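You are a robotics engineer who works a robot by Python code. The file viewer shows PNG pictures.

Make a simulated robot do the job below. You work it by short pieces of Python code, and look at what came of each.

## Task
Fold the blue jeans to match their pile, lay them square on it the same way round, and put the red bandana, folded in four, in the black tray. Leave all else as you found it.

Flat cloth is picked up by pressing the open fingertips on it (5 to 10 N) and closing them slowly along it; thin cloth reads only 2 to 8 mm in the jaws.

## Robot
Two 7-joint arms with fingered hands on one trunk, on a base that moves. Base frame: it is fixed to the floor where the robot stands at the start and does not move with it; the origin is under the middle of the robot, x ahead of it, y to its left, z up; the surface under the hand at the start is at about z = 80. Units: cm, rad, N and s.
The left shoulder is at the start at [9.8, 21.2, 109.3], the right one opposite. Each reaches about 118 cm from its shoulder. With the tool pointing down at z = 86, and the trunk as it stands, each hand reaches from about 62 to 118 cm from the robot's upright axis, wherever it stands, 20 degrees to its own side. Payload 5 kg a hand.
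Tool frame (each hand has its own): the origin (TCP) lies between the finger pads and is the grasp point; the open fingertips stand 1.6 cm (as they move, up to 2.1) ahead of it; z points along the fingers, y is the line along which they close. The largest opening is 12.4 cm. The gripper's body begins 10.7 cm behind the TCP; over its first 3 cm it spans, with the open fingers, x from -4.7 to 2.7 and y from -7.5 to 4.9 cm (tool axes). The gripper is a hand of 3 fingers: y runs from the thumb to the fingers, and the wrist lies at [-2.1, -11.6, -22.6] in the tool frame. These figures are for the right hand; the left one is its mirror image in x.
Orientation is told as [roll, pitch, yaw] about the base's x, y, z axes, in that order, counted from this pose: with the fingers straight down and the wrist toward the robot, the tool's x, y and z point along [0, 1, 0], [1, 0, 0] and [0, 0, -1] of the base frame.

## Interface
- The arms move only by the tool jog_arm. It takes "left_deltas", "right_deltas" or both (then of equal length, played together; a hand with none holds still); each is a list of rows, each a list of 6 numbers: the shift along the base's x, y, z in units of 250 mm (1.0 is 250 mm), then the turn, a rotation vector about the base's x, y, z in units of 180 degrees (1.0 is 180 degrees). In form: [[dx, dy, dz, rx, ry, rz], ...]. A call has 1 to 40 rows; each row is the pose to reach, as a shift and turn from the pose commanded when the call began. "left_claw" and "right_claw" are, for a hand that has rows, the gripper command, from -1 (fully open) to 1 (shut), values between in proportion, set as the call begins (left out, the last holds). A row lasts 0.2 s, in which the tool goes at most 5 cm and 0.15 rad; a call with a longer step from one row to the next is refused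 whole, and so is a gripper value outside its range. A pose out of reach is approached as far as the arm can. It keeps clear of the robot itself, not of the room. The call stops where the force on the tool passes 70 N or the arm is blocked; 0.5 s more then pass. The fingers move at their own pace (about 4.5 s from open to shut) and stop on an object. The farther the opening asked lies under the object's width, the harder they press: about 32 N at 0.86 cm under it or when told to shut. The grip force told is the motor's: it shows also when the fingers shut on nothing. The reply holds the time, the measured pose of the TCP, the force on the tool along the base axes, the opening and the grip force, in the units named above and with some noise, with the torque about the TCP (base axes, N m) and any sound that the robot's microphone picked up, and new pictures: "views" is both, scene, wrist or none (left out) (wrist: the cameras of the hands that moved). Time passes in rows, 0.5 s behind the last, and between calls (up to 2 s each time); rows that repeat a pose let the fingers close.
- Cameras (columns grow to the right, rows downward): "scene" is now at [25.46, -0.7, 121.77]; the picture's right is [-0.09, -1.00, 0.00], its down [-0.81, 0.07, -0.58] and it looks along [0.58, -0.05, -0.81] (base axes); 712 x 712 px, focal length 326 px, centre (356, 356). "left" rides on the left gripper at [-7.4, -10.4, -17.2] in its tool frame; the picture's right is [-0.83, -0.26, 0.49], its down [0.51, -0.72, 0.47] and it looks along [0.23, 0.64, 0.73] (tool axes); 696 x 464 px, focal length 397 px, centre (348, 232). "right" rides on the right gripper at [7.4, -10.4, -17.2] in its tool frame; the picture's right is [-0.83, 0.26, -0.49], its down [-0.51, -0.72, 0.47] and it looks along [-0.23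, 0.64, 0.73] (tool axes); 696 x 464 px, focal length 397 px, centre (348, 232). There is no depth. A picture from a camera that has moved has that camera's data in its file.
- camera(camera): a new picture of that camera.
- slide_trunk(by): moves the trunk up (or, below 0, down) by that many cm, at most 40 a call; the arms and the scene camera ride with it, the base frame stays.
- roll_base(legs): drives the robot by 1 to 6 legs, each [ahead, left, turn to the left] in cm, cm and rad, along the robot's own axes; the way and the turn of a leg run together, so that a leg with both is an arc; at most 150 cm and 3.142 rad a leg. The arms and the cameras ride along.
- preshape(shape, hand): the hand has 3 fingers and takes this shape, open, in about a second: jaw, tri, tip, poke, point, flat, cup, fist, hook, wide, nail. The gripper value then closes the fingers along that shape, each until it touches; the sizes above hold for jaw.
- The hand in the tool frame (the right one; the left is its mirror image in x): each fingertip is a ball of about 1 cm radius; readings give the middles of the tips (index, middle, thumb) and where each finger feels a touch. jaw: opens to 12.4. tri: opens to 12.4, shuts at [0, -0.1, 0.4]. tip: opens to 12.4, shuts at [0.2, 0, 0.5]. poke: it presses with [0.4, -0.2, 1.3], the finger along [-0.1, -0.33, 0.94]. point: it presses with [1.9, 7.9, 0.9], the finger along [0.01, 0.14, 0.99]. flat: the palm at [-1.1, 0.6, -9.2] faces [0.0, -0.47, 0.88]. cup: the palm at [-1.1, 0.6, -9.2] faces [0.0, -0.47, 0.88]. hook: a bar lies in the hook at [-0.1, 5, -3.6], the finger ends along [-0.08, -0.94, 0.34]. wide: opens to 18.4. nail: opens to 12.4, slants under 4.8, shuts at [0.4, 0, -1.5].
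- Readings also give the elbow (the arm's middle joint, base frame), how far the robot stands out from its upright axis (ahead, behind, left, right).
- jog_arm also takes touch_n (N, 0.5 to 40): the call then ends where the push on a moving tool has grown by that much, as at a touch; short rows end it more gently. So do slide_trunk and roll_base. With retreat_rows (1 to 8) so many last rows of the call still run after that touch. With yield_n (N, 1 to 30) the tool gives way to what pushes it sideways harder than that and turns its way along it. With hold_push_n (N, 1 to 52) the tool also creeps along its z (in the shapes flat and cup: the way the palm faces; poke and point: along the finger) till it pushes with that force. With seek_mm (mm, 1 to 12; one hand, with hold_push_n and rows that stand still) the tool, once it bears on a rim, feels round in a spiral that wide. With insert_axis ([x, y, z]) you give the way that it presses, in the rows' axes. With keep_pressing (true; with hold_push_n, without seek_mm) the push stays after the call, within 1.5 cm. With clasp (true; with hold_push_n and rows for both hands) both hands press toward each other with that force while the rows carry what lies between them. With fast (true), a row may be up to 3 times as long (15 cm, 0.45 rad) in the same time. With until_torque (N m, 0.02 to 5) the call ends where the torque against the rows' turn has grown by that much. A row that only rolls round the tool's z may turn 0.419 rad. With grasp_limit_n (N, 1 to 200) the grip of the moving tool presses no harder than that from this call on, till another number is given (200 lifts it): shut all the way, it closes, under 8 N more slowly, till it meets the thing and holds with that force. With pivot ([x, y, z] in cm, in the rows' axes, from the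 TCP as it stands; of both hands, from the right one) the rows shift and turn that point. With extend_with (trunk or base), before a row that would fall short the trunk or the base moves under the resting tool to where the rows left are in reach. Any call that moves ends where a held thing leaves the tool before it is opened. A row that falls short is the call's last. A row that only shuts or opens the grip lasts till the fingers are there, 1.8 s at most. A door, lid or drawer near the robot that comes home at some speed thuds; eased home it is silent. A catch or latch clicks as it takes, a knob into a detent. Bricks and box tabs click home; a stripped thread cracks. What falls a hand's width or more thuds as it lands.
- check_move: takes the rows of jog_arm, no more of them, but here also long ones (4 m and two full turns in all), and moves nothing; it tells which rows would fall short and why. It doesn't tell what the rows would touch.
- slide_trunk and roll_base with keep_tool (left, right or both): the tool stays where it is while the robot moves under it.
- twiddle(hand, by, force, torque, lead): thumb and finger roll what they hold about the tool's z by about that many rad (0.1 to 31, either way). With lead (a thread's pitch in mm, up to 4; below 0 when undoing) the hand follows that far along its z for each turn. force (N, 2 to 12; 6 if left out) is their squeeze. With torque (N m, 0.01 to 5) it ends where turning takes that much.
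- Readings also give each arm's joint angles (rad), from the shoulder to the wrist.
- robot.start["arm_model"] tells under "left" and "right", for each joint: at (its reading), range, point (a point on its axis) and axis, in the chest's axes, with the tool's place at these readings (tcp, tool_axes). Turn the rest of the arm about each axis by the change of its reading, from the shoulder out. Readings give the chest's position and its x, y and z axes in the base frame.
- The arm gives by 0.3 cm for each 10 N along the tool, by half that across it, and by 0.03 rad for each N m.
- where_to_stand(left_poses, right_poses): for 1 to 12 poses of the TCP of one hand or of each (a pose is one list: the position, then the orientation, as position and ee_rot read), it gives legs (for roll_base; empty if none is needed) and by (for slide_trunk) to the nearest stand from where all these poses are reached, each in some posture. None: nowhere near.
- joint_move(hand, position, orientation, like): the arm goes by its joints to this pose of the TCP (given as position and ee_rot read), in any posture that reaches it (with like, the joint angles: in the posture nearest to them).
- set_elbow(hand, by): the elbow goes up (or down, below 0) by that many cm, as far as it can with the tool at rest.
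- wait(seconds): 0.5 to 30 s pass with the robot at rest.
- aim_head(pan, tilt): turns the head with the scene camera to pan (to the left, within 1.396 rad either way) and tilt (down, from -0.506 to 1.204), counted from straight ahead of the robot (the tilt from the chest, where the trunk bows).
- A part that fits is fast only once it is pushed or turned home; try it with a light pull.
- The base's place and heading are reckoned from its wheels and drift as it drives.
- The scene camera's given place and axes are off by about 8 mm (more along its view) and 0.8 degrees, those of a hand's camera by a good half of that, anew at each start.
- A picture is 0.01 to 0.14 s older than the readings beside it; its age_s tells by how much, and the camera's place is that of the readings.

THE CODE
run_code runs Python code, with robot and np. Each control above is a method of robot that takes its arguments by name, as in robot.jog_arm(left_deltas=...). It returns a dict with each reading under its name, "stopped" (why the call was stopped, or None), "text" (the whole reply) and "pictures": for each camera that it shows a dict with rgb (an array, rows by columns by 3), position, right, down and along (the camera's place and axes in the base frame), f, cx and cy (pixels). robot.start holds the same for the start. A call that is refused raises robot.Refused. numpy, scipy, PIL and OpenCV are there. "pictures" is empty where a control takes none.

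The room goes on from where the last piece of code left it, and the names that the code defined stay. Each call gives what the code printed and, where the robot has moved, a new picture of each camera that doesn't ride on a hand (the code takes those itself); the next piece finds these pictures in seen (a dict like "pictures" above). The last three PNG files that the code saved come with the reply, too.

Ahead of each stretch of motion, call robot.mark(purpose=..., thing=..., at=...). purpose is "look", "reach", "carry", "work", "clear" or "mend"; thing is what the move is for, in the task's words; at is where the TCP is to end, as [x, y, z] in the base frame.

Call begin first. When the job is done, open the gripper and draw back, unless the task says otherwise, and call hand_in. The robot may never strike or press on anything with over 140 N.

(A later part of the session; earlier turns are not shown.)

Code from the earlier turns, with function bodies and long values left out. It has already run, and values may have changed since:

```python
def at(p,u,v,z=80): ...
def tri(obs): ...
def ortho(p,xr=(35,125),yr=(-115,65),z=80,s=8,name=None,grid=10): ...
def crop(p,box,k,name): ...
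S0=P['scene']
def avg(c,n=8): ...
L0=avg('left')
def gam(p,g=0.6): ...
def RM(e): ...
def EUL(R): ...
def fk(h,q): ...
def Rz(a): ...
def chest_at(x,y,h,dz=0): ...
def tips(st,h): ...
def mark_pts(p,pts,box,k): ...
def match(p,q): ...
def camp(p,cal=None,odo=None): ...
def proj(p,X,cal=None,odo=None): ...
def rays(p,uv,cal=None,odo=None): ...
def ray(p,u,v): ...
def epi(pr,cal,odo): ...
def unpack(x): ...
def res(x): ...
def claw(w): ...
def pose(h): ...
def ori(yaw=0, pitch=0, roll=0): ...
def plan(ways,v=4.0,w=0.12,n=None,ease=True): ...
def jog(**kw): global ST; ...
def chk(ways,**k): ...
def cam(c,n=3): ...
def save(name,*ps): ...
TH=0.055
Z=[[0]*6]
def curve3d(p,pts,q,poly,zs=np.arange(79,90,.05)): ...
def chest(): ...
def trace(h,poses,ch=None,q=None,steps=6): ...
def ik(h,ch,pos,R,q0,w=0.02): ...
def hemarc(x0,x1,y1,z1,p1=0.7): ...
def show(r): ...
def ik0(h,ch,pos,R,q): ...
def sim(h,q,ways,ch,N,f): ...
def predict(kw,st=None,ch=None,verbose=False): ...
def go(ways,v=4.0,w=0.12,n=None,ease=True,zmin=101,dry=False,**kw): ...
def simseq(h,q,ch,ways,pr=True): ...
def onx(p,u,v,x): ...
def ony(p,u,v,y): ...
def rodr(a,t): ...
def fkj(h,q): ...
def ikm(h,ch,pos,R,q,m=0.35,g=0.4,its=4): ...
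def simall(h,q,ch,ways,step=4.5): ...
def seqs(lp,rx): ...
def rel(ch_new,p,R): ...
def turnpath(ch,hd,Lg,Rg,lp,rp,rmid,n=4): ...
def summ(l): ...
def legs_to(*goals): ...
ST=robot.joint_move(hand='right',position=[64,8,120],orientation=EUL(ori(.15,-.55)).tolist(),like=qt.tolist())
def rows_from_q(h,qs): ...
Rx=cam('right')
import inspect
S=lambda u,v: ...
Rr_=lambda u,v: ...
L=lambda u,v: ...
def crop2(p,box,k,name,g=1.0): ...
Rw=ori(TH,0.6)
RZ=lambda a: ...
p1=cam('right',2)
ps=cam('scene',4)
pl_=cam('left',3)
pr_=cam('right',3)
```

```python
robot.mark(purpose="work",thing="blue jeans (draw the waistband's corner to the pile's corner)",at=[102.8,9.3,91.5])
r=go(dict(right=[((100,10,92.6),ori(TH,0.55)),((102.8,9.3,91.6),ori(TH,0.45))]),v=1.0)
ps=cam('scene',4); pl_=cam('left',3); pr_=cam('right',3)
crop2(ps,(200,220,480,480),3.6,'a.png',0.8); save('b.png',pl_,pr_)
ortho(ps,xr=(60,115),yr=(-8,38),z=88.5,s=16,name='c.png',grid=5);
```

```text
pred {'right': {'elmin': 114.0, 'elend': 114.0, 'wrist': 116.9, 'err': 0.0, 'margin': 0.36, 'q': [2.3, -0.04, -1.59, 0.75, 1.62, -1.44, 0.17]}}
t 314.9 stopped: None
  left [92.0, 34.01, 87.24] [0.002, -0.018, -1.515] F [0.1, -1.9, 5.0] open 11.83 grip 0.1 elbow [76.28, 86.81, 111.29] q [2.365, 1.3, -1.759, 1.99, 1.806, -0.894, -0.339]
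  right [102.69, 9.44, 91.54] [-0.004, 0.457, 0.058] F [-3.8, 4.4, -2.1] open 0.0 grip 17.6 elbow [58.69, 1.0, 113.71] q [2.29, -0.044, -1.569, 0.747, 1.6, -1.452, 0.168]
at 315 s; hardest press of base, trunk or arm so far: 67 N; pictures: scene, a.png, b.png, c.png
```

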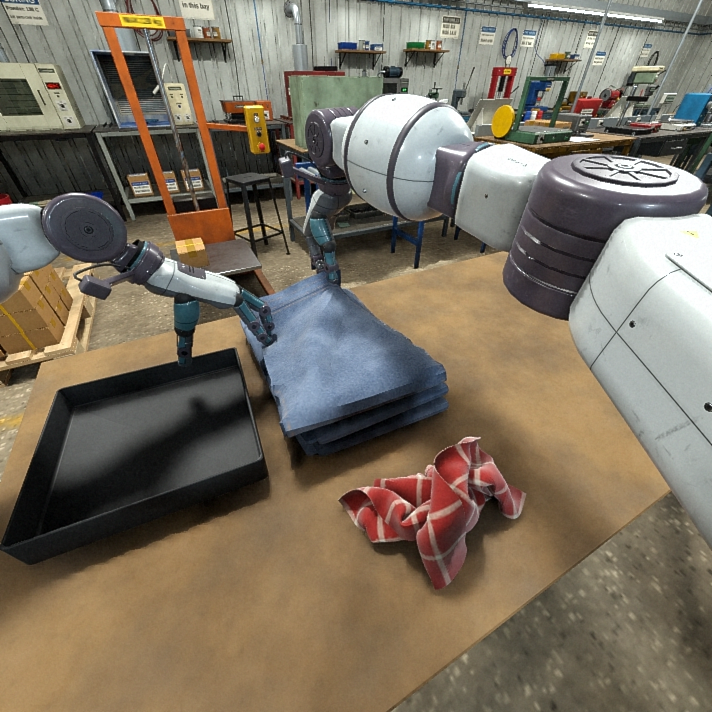

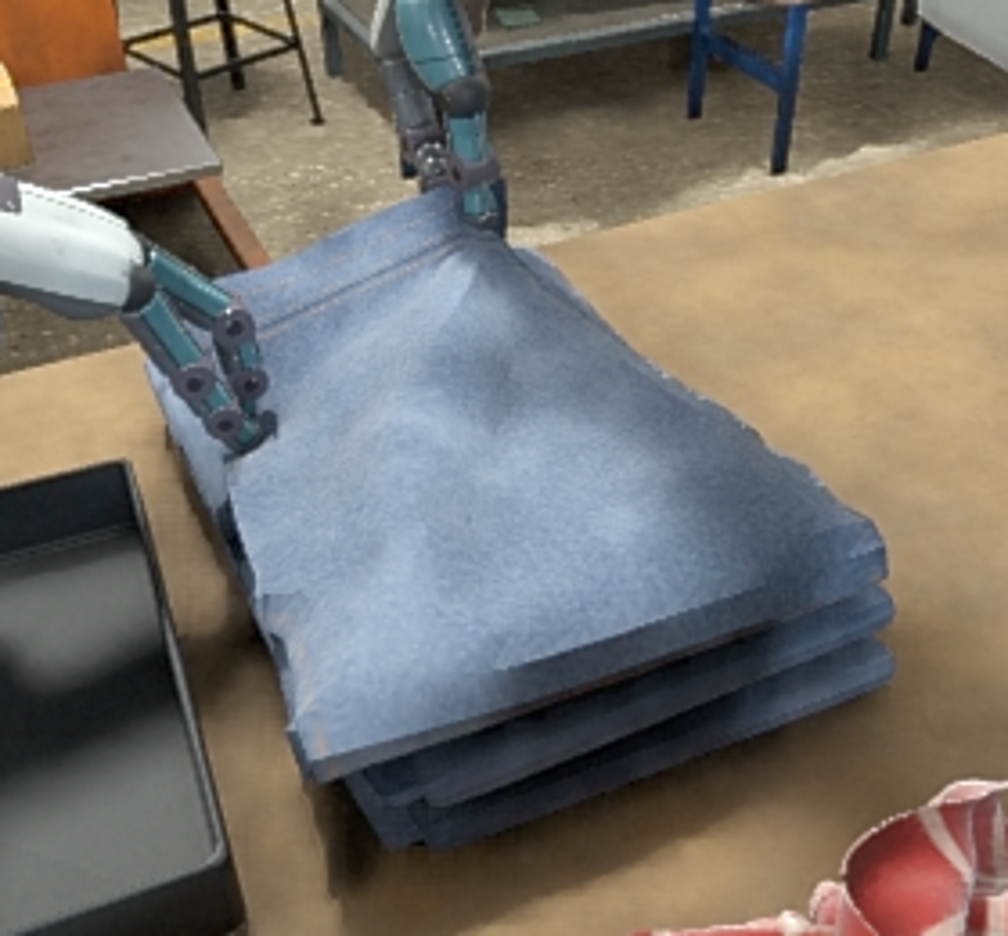

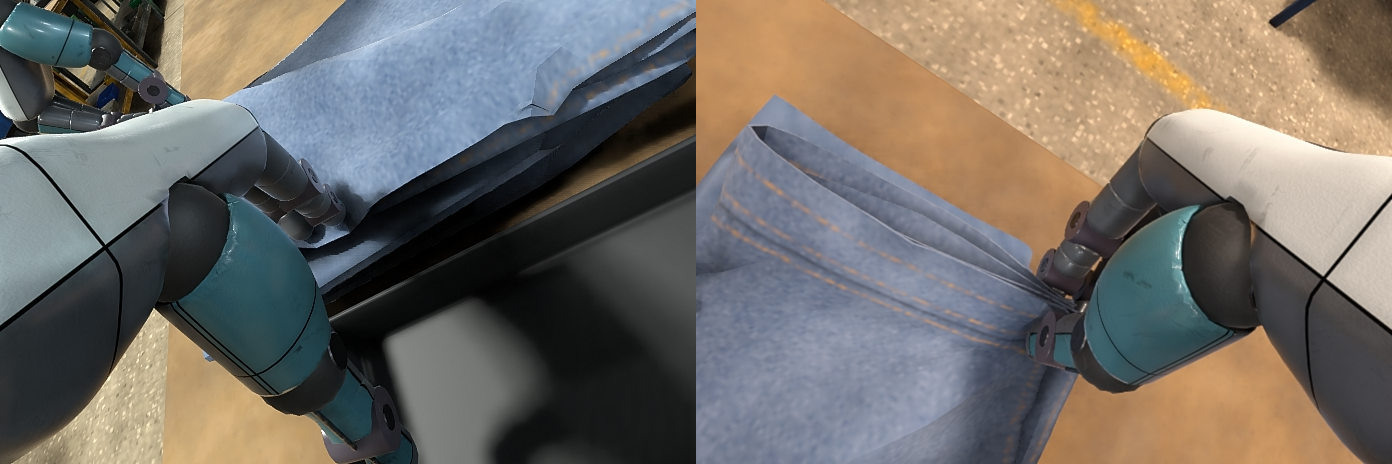

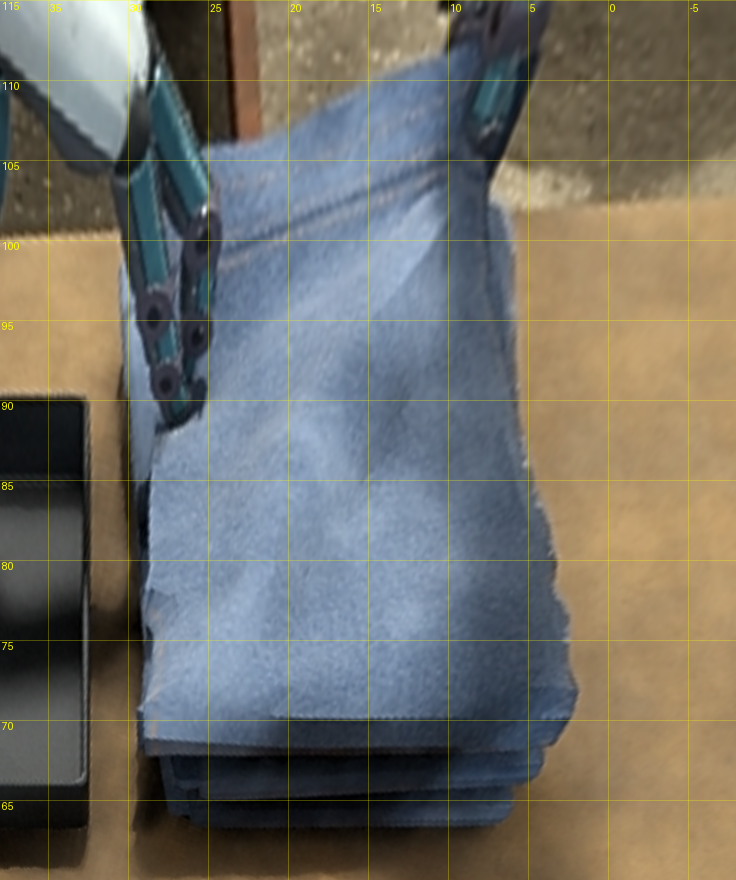

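```python
robot.mark(purpose="work",thing="blue jeans (set the corner down)",at=[102.2,9.6,90.4])
r=go(dict(right=[((102.2,9.6,90.4),ori(TH,0.5))]),v=0.7)
robot.mark(purpose="clear",thing="blue jeans",at=[106,6,98])
r=jog(right_deltas=Z*4,right_claw=claw(3.2))
pL,RL=pose('left')
r=go(dict(right=[((105.3,9.3,91.2),ori(TH,0.4)),((107.3,8.5,93.5),ori(TH,0.28)),((106,6,99),ori(TH,0.15))],
          left=[(pL+[0,0,0],RL),(pL+[0,0.5,2.5],RL),((91,38,100),RL)]),v=1.8)
ps=cam('scene',4); pl_=cam('left',3); pr_=cam('right',3)
crop2(ps,(200,220,480,480),3.6,'a.png',0.8); save('b.png',pl_,pr_)
ortho(ps,xr=(60,115),yr=(-8,38),z=88.5,s=16,name='c.png',grid=5);
```

```text
pred {'right': {'elmin': 113.1, 'elend': 113.1, 'wrist': 115.7, 'err': 0.0, 'margin': 0.34, 'q': [2.28, -0.06, -1.58, 0.71, 1.61, -1.48, 0.15]}}
t 316.3 stopped: None
  left [91.93, 34.14, 87.04] [-0.002, -0.007, -1.517] F [-0.9, 0.2, 1.9] open 12.12 grip 0.2 elbow [76.3, 86.71, 111.2] q [2.367, 1.299, -1.759, 1.99, 1.805, -0.902, -0.337]
  right [102.34, 9.46, 90.49] [0.002, 0.492, 0.05] F [-0.5, 0.3, 0.0] open 0.0 grip 18.1 elbow [59.01, 1.59, 113.39] q [2.288, -0.059, -1.599, 0.717, 1.634, -1.466, 0.161]
t 318.5 stopped: None
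  left [91.94, 34.16, 87.05] [0.0, -0.007, -1.515] F [-0.8, 1.6, 2.0] open 12.3 grip 0.1 elbow [76.3, 86.79, 111.3] q [2.367, 1.299, -1.759, 1.99, 1.805, -0.904, -0.335]
  right [102.34, 9.46, 90.48] [0.004, 0.492, 0.05] F [0.2, -0.4, 0.0] open 3.36 grip 0.1 elbow [59.01, 1.59, 113.39] q [2.288, -0.059, -1.599, 0.717, 1.634, -1.464, 0.161]
pred {'left': {'elmin': 111.2, 'elend': 113.4, 'wrist': 109.5, 'err': 0.0, 'margin': 0.44, 'q': [2.53, 1.36, -1.65, 1.99, 1.93, -1.14, -0.32]}, 'right': {'elmin': 113.4, 'elend': 116.9, 'wrist': 115.8, 'err': 0.0, 'margin': 0.32, 'q': [2.36, 0.1, -1.54, 0.93, 1.57, -1.22, 0.23]}}
t 321.7 stopped: None
  left [91.1, 37.92, 99.87] [-0.002, -0.002, -1.517] F [-0.7, -0.4, -0.3] open 12.21 grip 0.1 elbow [74.3, 88.98, 113.4] q [2.532, 1.353, -1.656, 1.986, 1.936, -1.143, -0.325]
  right [106.0, 5.96, 98.97] [-0.002, 0.155, 0.056] F [0.3, -0.2, -0.1] open 3.36 grip 0.0 elbow [55.09, -4.6, 116.61] q [2.349, 0.094, -1.527, 0.92, 1.552, -1.23, 0.22]
at 322 s; hardest press of base, trunk or arm so far: 67 N; pictures: scene, a.png, b.png, c.png
```

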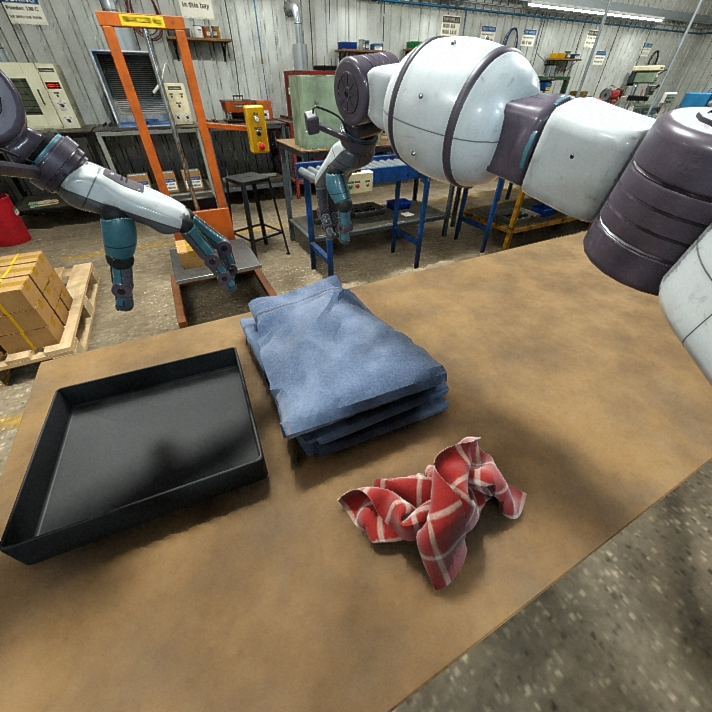

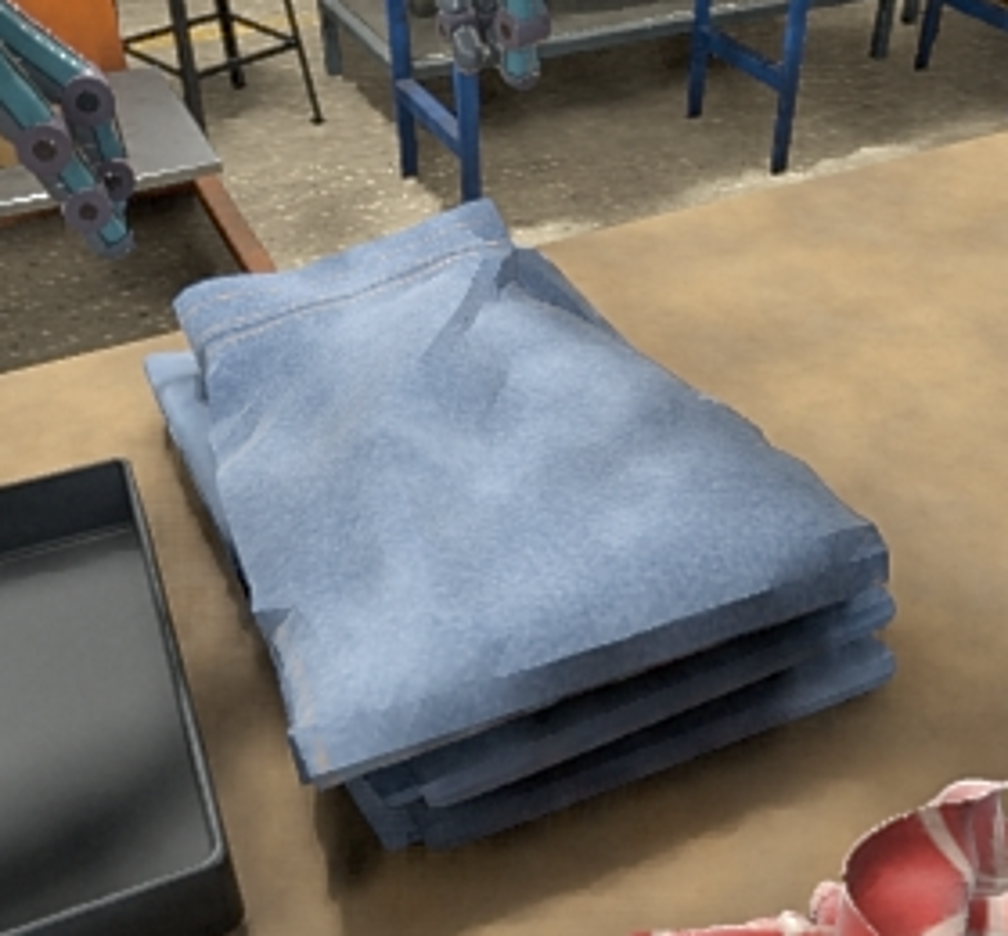

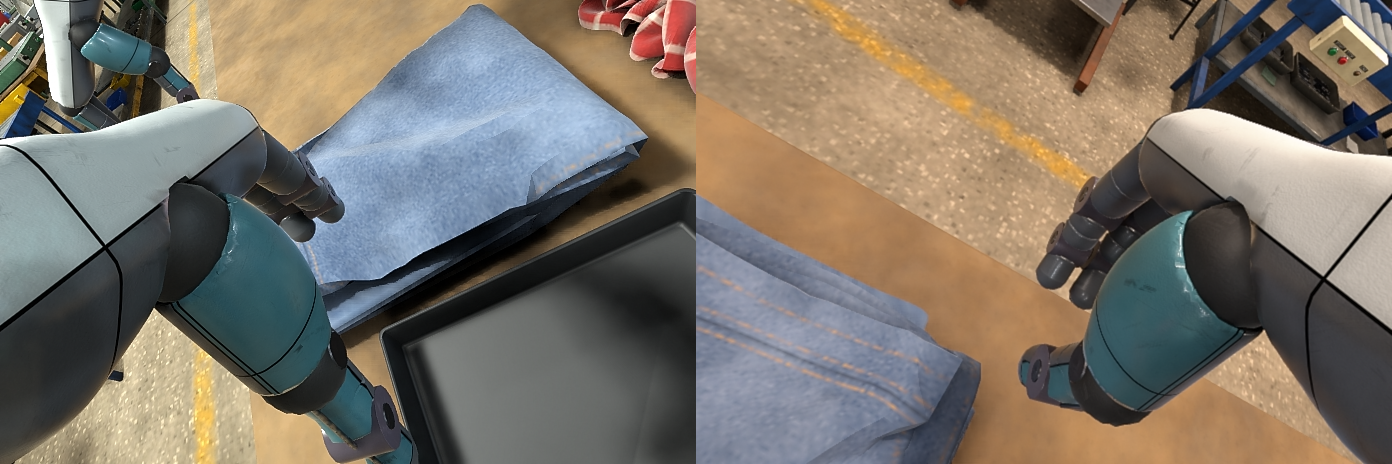

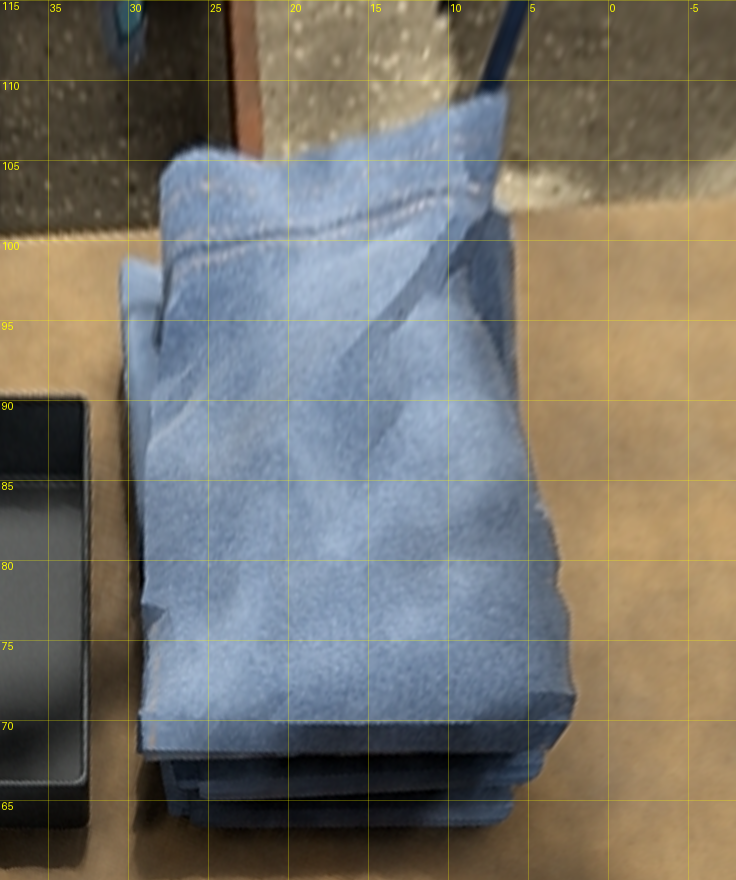

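```python
ps=cam('scene',10); P_b0=ps
crop2(ps,(325,420,545,605),5.5,'a.png',0.7)
ortho(ps,xr=(38,70),yr=(-4,32),z=82,s=28,name='b.png',grid=5);
print([at(ps,u,v,z).round(1) for u,v,z in [(338,500,83),(440,589,81),(520,518,81),(526,493,82),(477,437,86)]])
```

```text
[array([59.9, 25.1, 83. ]), array([46.9, 18.1, 81. ]), array([49.2,  4.1, 81. ]), array([51.2,  1.6, 82. ]), array([59.1,  4.4, 86. ])]
at 322 s; hardest press of base, trunk or arm so far: 67 N; pictures: a.png, b.png
```

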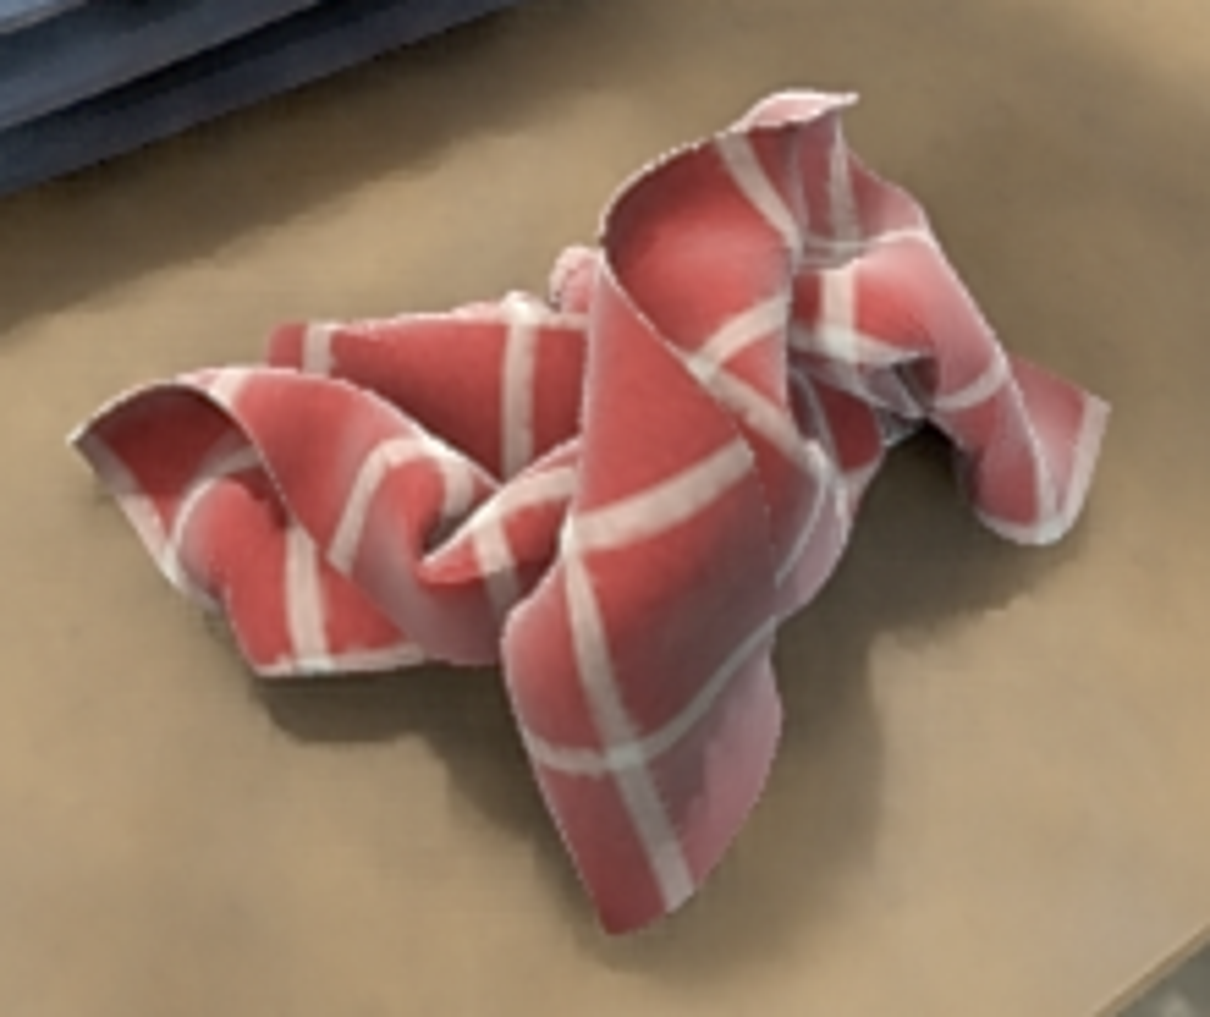

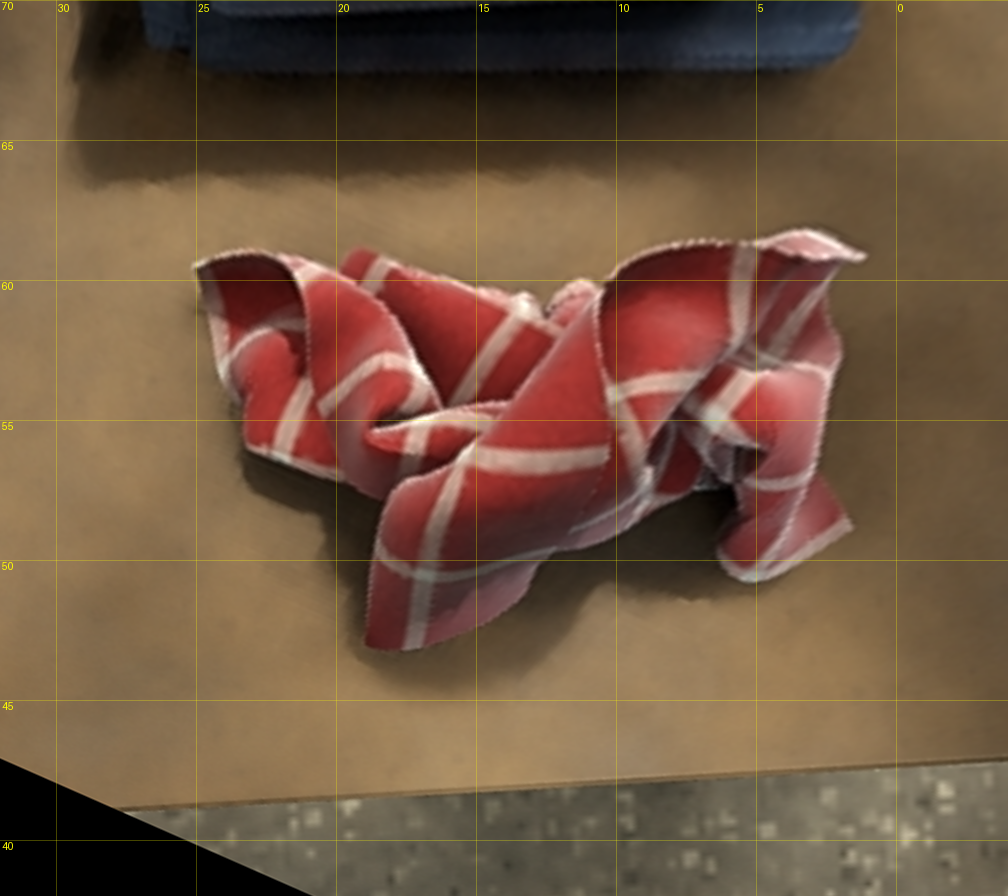

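```python
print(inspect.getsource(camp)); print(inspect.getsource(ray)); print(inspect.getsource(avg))
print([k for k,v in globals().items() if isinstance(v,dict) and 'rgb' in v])
for c,p in robot.start['pictures'].items():
    p=dict(p); p['cam']=c
    print(c,p['position'],proj(p,[[60,25,83],[47,18,81],[51,1.6,82]]).round(0).tolist())
```

```text
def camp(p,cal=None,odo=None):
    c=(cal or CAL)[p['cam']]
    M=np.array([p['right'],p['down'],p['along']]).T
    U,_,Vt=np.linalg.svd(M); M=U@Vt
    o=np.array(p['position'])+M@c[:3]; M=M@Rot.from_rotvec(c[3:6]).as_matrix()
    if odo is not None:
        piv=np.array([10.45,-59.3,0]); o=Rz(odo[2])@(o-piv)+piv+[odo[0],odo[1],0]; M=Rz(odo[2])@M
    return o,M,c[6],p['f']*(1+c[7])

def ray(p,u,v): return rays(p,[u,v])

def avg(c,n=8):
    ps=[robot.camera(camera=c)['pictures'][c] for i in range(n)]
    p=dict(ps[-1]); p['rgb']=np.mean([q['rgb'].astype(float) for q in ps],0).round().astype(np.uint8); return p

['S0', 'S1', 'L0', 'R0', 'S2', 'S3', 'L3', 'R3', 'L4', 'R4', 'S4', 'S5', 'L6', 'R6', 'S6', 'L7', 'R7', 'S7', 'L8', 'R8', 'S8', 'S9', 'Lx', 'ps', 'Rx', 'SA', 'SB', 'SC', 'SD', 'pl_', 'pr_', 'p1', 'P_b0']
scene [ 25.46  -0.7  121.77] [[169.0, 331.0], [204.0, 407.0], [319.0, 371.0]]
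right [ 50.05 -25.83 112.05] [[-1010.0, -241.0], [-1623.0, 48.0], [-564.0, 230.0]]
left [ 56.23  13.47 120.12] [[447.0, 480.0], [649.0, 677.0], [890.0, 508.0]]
at 322 s; hardest press of base, trunk or arm so far: 67 N; pictures: none, as the robot has not moved
```

```python
C8=np.array([[x,y,z] for x in (45,63) for y in (0,27) for z in (80,87)])
ims=[]
for k in ['S0','S1','L0','R0','S2','S3','L3','R3','S4','S5','S6','L6','S7','S8','S9','Lx','Rx','SA','SB','SC','SD']:
    p=globals()[k]
    if 'cam' not in p: p['cam']={'S':'scene','L':'left','R':'right'}[k[0]]
    uv=proj(p,C8); h,w=p['rgb'].shape[:2]
    c=proj(p,[54,13,83]); d=np.linalg.norm(np.array(p['position'])-[54,13,83])
    print(k,np.round(p['position']),c.round(),round(d))
```

```text
S0 [ 25.  -1. 122.] [242. 356.] 50
S1 [ 24.  -6. 123.] [ 30. 568.] 54
L0 [ 56.  13. 120.] [646. 516.] 37
R0 [ 50. -26. 112.] [-878.    5.] 49
S2 [ 35. -64. 123.] [-5342.  4398.] 89
S3 [ 36. -58. 123.] [-148.  419.] 83
L3 [ 66. -42. 120.] [ 70. 804.] 68
R3 [ 62. -82. 112.] [19482.  6850.] 100
S4 [ 36. -58. 123.] [-148.  418.] 83
S5 [ 36. -58. 123.] [-147.  418.] 83
S6 [ 36. -58. 123.] [-148.  418.] 83
L6 [ 99. -17. 102.] [  737. -3740.] 57
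S7 [ 36. -58. 123.] [-147.  419.] 83
S8 [ 36. -58. 123.] [-148.  418.] 83
S9 [ 49. -52. 123.] [-213.  515.] 76
Lx [107.  22. 110.] [236. -29.] 61
Rx [ 45.  24. 129.] [231. 484.] 49
SA [ 33.  58. 122.] [703. 448.] 64
SB [ 30.  58. 120.] [702. 309.] 63
SC [ 42.  32. 124.] [444. 505.] 46
SD [ 42.  32. 124.] [444. 505.] 46
at 322 s; hardest press of base, trunk or arm so far: 67 N; pictures: none, as the robot has not moved
```

```python
crop2(S0,(150,280,340,425),6,'a.png',0.7)
crop2(Rx,(110,370,380,464),4.4,'b.png',0.7)
crop2(L0,(420,330,696,464),4.3,'c.png',0.7)
```

```text
at 322 s; hardest press of base, trunk or arm so far: 67 N; pictures: a.png, b.png, c.png
```

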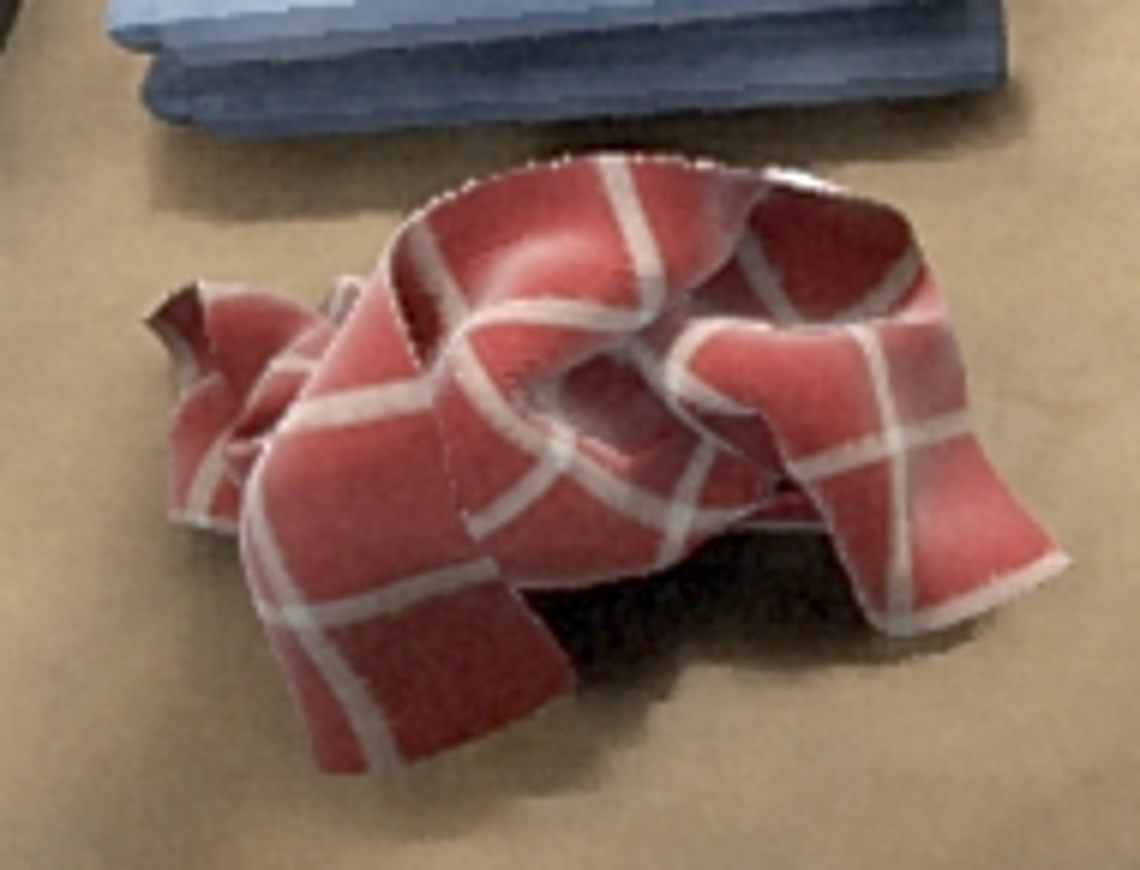

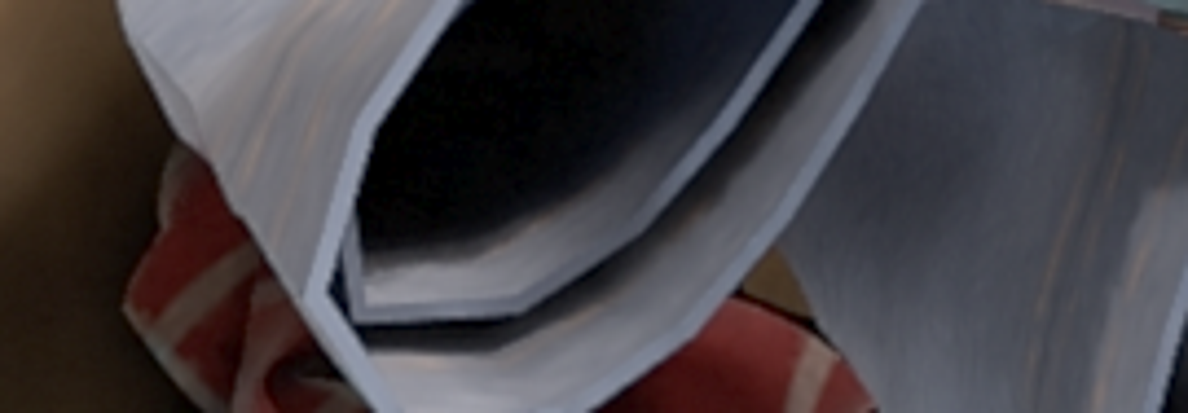

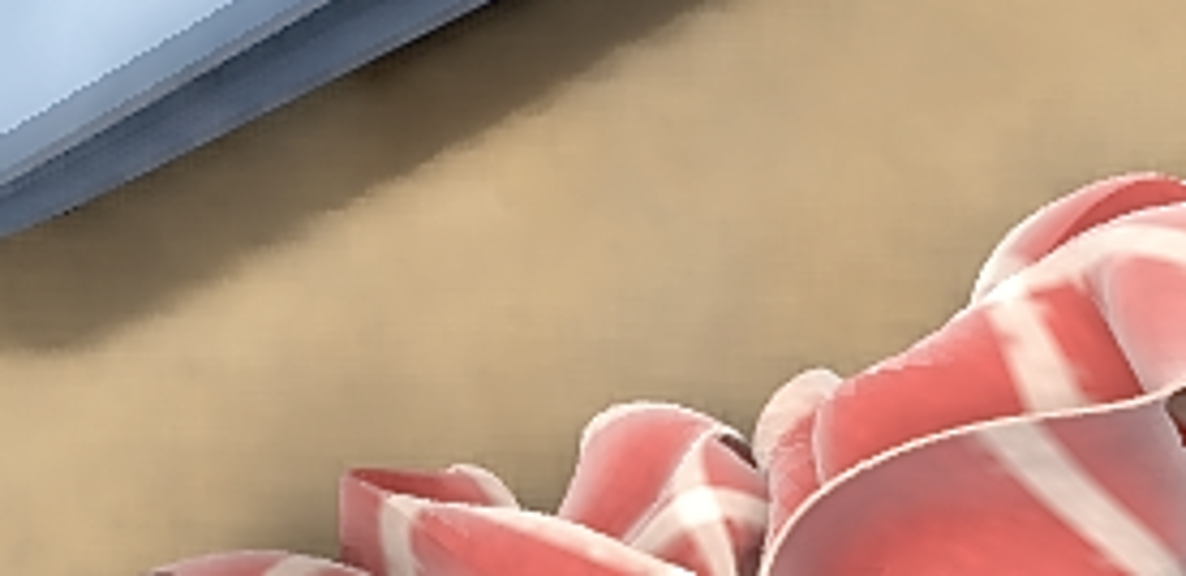

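```python
for n,a,b in [('C',(328.3,373.3),(526.5,493.6)),("B'",(245.8,393.7),(466.8,551)),('A',(173.8,333.3),(337.4,500)),('Bf',(202.5,408.3),(436.3,590)),('Cw',(300,385),(514,518.5)),('Be',(232,375),(465.5,533))]:
    print(n,tri([(S0,*a),(P_b0,*b)]))
qL=ST['left_joint angles'];qR=ST['right_joint angles']
for bx,by,bh,dz in [(0,7,0,0),(0,7,0,10),(-6,7,0,0),(-10,7,0,0),(-6,0,0,0)]:
    ch=chest_at(bx,by,bh,dz); print(bx,by,bh,dz)
    wl=[((52,22,96),ori(-1.9)),((50,14,81.4),ori(-1.9)),((52,24,90),ori(-1.9,-0.2)),((46,28,110),ori(-2.4)),((38,28,108),ori(-2.7)),((60,28,92),ori(-2.7)),((92,28,92),ori(-2.7,0.2)),((75,28,100),ori(-2.7,0.3)),((52,28,84),ori(-2.7,0.6))]
    wr=[((56,-5,96),ori(1.2)),((51,2,81.4),ori(1.5)),((51,0,90),ori(1.6)),((46,-14,110),ori(2.4)),((38,-18,108),ori(2.7)),((60,-18,92),ori(2.7)),((92,-18,92),ori(2.7,0.2)),((75,-18,100),ori(2.7,0.3)),((52,-18,84),ori(2.7,0.6))]
    for h,q,w in (('left',qL,wl),('right',qR,wr)):
        l=simall(h,q,ch,w)
        print(' ',h,[(round(max(x[1] for x in l if x[0]==k),1),round(min(x[2] for x in l if x[0]==k)),round(min(x[3] for x in l if x[0]==k),2)) for k in range(len(w))])
```

```text
C (array([51.54,  0.4 , 80.4 ]), [array([-0.1,  0.3]), array([-0. , -0.4])])
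B' (array([49.04, 12.61, 80.3 ]), [array([-0.2,  0.4]), array([-0.1, -0.6])])
A (array([60.61, 25.02, 81.62]), [array([ 0. , -0.1]), array([-0. ,  0.1])])
Bf (array([47.12, 18.41, 80.46]), [array([-0. ,  0.1]), array([-0. , -0.1])])
Cw (array([49.62,  4.65, 80.68]), [array([-0.2,  0.5]), array([-0.1, -0.7])])
Be (array([49.74, 13.4 , 84.55]), [array([ 0. , -0.1]), array([0. , 0.1])])
0 7 0 0
  left [(np.float64(0.0), 114, np.float64(0.33)), (np.float64(0.0), 110, np.float64(0.27)), (np.float64(0.0), 110, np.float64(0.29)), (np.float64(0.0), 112, np.float64(0.29)), (np.float64(0.0), 118, np.float64(0.21)), (np.float64(0.0), 113, np.float64(0.28)), (np.float64(0.0), 114, np.float64(0.14)), (np.float64(0.0), 119, np.float64(0.22)), (np.float64(0.0), 120, np.float64(0.12))]
  right [(np.float64(0.0), 111, np.float64(0.23)), (np.float64(0.0), 105, np.float64(0.18)), (np.float64(0.0), 107, np.float64(0.19)), (np.float64(0.0), 109, np.float64(0.22)), (np.float64(0.0), 114, np.float64(0.17)), (np.float64(0.0), 111, np.float64(0.17)), (np.float64(0.0), 112, np.float64(0.12)), (np.float64(0.0), 119, np.float64(0.2)), (np.float64(0.0), 118, np.float64(0.12))]
0 7 0 10
  left [(np.float64(0.0), 121, np.float64(0.31)), (np.float64(0.0), 116, np.float64(0.3)), (np.float64(0.0), 117, np.float64(0.33)), (np.float64(0.0), 119, np.float64(0.32)), (np.float64(0.0), 125, np.float64(0.14)), (np.float64(0.0), 119, np.float64(0.2)), (np.float64(0.0), 119, np.float64(0.22)), (np.float64(0.0), 122, np.float64(0.28)), (np.float64(0.0), 122, np.float64(0.15))]
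  right [(np.float64(0.0), 118, np.float64(0.21)), (np.float64(0.0), 111, np.float64(0.2)), (np.float64(0.0), 113, np.float64(0.21)), (np.float64(0.0), 117, np.float64(0.22)), (np.float64(0.0), 121, np.float64(0.15)), (np.float64(0.0), 117, np.float64(0.21)), (np.float64(0.0), 117, np.float64(0.2)), (np.float64(0.0), 122, np.float64(0.26)), (np.float64(0.0), 122, np.float64(0.15))]
-6 7 0 0
  left [(np.float64(0.0), 114, np.float64(0.45)), (np.float64(0.0), 110, np.float64(0.42)), (np.float64(0.0), 110, np.float64(0.44)), (np.float64(0.0), 112, np.float64(0.29)), (np.float64(0.0), 118, np.float64(0.24)), (np.float64(0.0), 115, np.float64(0.24)), (np.float64(169.6), 76, np.float64(0.02)), (np.float64(176.5), 83, np.float64(0.02)), (np.float64(159.8), 120, np.float64(0.02))]
  right [(np.float64(0.0), 111, np.float64(0.38)), (np.float64(0.0), 104, np.float64(0.33)), (np.float64(0.0), 106, np.float64(0.34)), (np.float64(0.0), 109, np.float64(0.22)), (np.float64(0.0), 114, np.float64(0.13)), (np.float64(0.0), 113, np.float64(0.13)), (np.float64(174.8), 113, np.float64(0.02)), (np.float64(112.7), 83, np.float64(0.02)), (np.float64(48.6), 104, np.float64(0.02))]
-10 7 0 0
  left [(np.float64(0.0), 114, np.float64(0.45)), (np.float64(0.0), 110, np.float64(0.53)), (np.float64(0.0), 110, np.float64(0.49)), (np.float64(0.0), 112, np.float64(0.26)), (np.float64(0.0), 119, np.float64(0.22)), (np.float64(0.0), 116, np.float64(0.22)), (np.float64(196.9), 114, np.float64(0.02)), (np.float64(179.6), 120, np.float64(0.02)), (np.float64(162.7), 120, np.float64(0.02))]
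  right [(np.float64(0.0), 110, np.float64(0.49)), (np.float64(0.0), 104, np.float64(0.44)), (np.float64(0.0), 106, np.float64(0.44)), (np.float64(0.0), 108, np.float64(0.19)), (np.float64(0.0), 114, np.float64(0.11)), (np.float64(0.0), 115, np.float64(0.11)), (np.float64(36.5), 111, np.float64(0.02)), (np.float64(0.0), 116, np.float64(0.14)), (np.float64(0.0), 121, np.float64(0.26))]
-6 0 0 0
  left [(np.float64(0.0), 114, np.float64(0.45)), (np.float64(0.0), 110, np.float64(0.42)), (np.float64(0.0), 110, np.float64(0.46)), (np.float64(0.0), 112, np.float64(0.19)), (np.float64(0.0), 118, np.float64(0.14)), (np.float64(0.0), 117, np.float64(0.15)), (np.float64(190.2), 114, np.float64(0.02)), (np.float64(150.2), 103, np.float64(0.02)), (np.float64(162.1), 80, np.float64(0.02))]
  right [(np.float64(0.0), 111, np.float64(0.39)), (np.float64(0.0), 104, np.float64(0.36)), (np.float64(0.0), 106, np.float64(0.37)), (np.float64(0.0), 109, np.float64(0.3)), (np.float64(0.0), 114, np.float64(0.22)), (np.float64(0.0), 112, np.float64(0.21)), (np.float64(43.0), 100, np.float64(0.02)), (np.float64(182.2), 120, np.float64(0.02)), (np.float64(158.9), 120, np.float64(0.02))]
at 322 s; hardest press of base, trunk or arm so far: 67 N; pictures: none, as the robot has not moved
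```

```python
robot.mark(purpose="reach",thing="red bandana",at=[51.5,0.4,92])
ST=robot.roll_base(legs=legs_to((0,4,0.0))); show(ST)
print(ST['robot x, y, heading'])
ps=cam('scene',6); pl_=cam('left',3); pr_=cam('right',3)
save('b.png',pl_,pr_)
uv=proj(ps,[54,13,82]); print(uv)
crop2(ps,(int(uv[0]-110),int(uv[1]-85),int(uv[0]+110),int(uv[1]+85)),5.4,'a.png',0.7)
```

```text
t 326.4 stopped: None
  left [64.4, 38.33, 99.85] [-0.002, -0.002, -0.925] F [-0.2, -0.3, -0.2] open 12.21 grip 0.0 elbow [21.99, 71.31, 113.38] q [2.532, 1.353, -1.656, 1.988, 1.936, -1.145, -0.323]
  right [94.58, 20.1, 98.94] [-0.002, 0.157, 0.647] F [0.4, 0.0, -0.6] open 3.36 grip 0.0 elbow [58.2, -17.1, 116.61] q [2.349, 0.094, -1.525, 0.918, 1.552, -1.23, 0.22]
[0.47, 3.59, 0.025]
[333.03 446.66]
at 326 s; hardest press of base, trunk or arm so far: 67 N; pictures: scene, b.png, a.png
```

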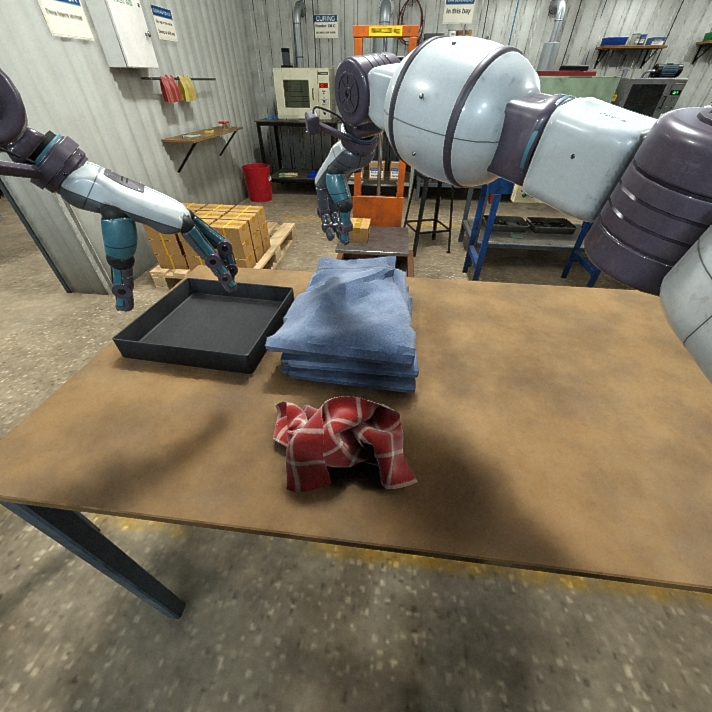

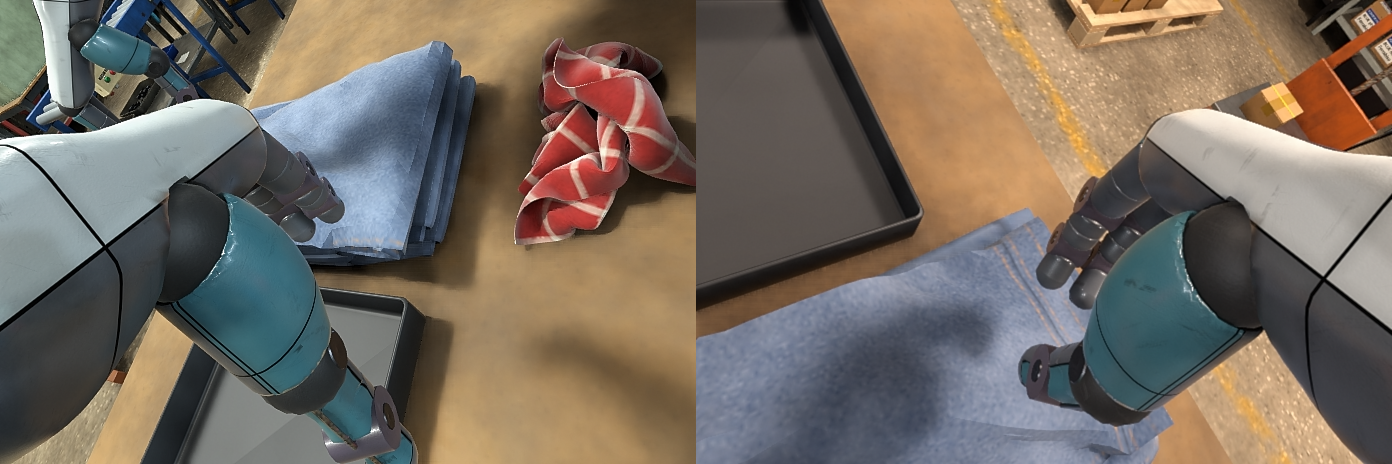

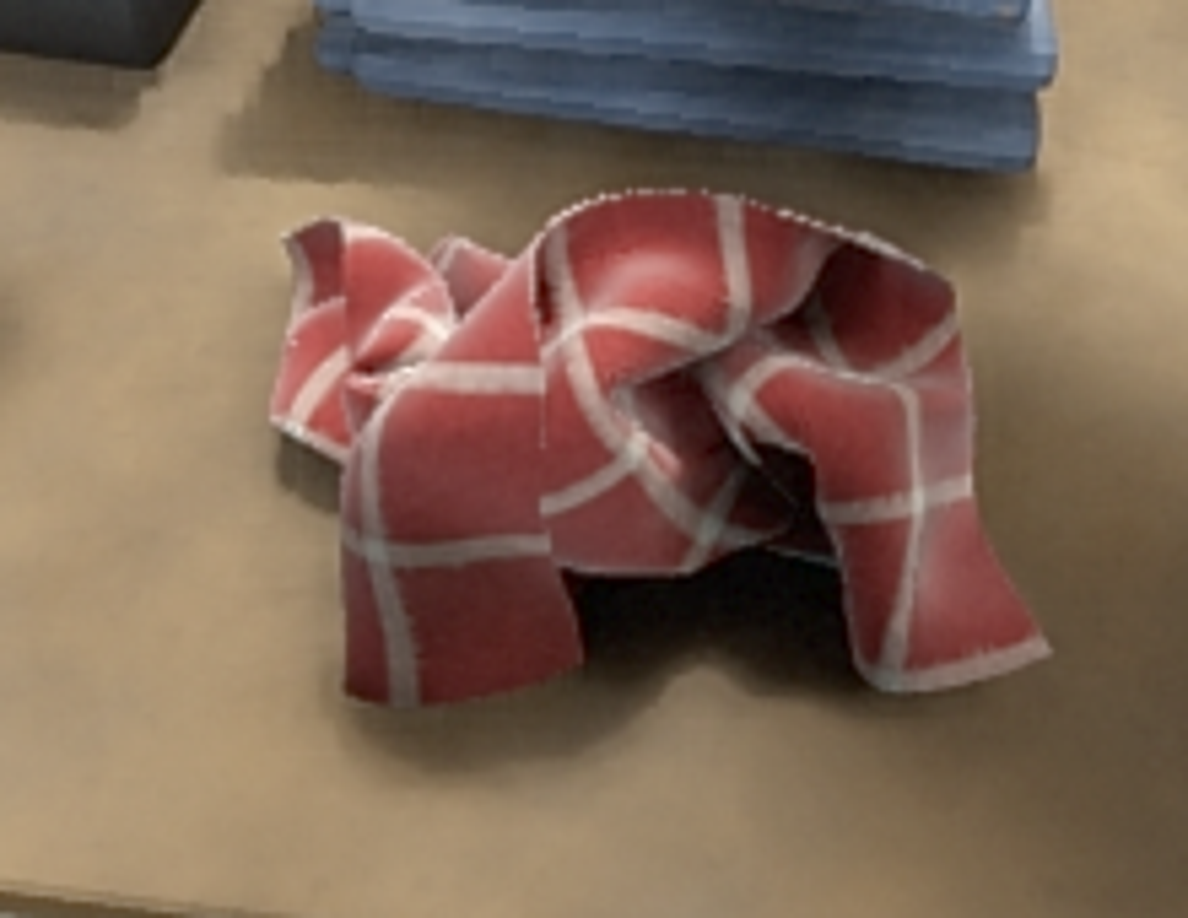

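```python
P_b1=ps; L_b1=pl_
crop2(pl_,(490,20,696,260),4.5,'a.png',0.7)
N=lambda u,v:(P_b1,223+u/5.4,361+v/5.4); O=lambda u,v:(P_b0,325+u/5.5,420+v/5.5); S_=lambda u,v:(S0,150+u/6,280+v/6)
for n,o in [('C',[N(1051,652),O(1108,405)]),('Cw',[N(893,688),O(1045,535)]),('Cx',[N(918,502),O(1000,378)]),('Cw2',[N(825,515),O(935,405)]),
            ("B'",[N(583,662),O(780,720)]),('Bs',[N(405,705),O(680,905)]),('Be1',[N(549,545),O(775,620)]),('Be2',[N(543,380),O(750,450)]),('Bx',[N(378,550),O(625,760)]),('A',[N(282,237),O(68,440),(pl_,516,245)])]:
    X,res=tri(o); print(n,X.round(1),[r_.tolist() for r_ in res])
crop2(ps,(250,240,440,410),5.5,'b.png',0.8)
ortho(pl_,xr=(40,112),yr=(-8,40),z=87,s=14,name='c.png',grid=5);
```

```text
C [51.7  0.1 80. ] [[-0.3, 0.5], [-0.1, -0.6]]
Cw [49.8  4.1 80.2] [[-0.3, 0.5], [-0.1, -0.6]]
Cx [52.6  4.3 83.8] [[-2.0, 3.1], [-0.2, -4.1]]
Cw2 [52.4  6.4 83.6] [[-0.2, 0.3], [-0.0, -0.5]]
B' [49.2 12.4 79.8] [[-0.6, 0.8], [-0.1, -1.2]]
Bs [47.2 16.6 80. ] [[-0.6, 0.7], [-0.1, -1.3]]
Be1 [49.9 13.2 84.2] [[-0.2, 0.3], [-0.0, -0.5]]
Be2 [51.7 13.5 88.6] [[-0.2, 0.3], [-0.0, -0.5]]
Bx [49.  17.5 84. ] [[-0.6, 0.7], [-0.0, -1.2]]
A [60.8 24.9 81.4] [[-0.4, 0.2], [0.6, -0.5], [-0.3, 0.4]]
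at 326 s; hardest press of base, trunk or arm so far: 67 N; pictures: a.png, b.png, c.png
```

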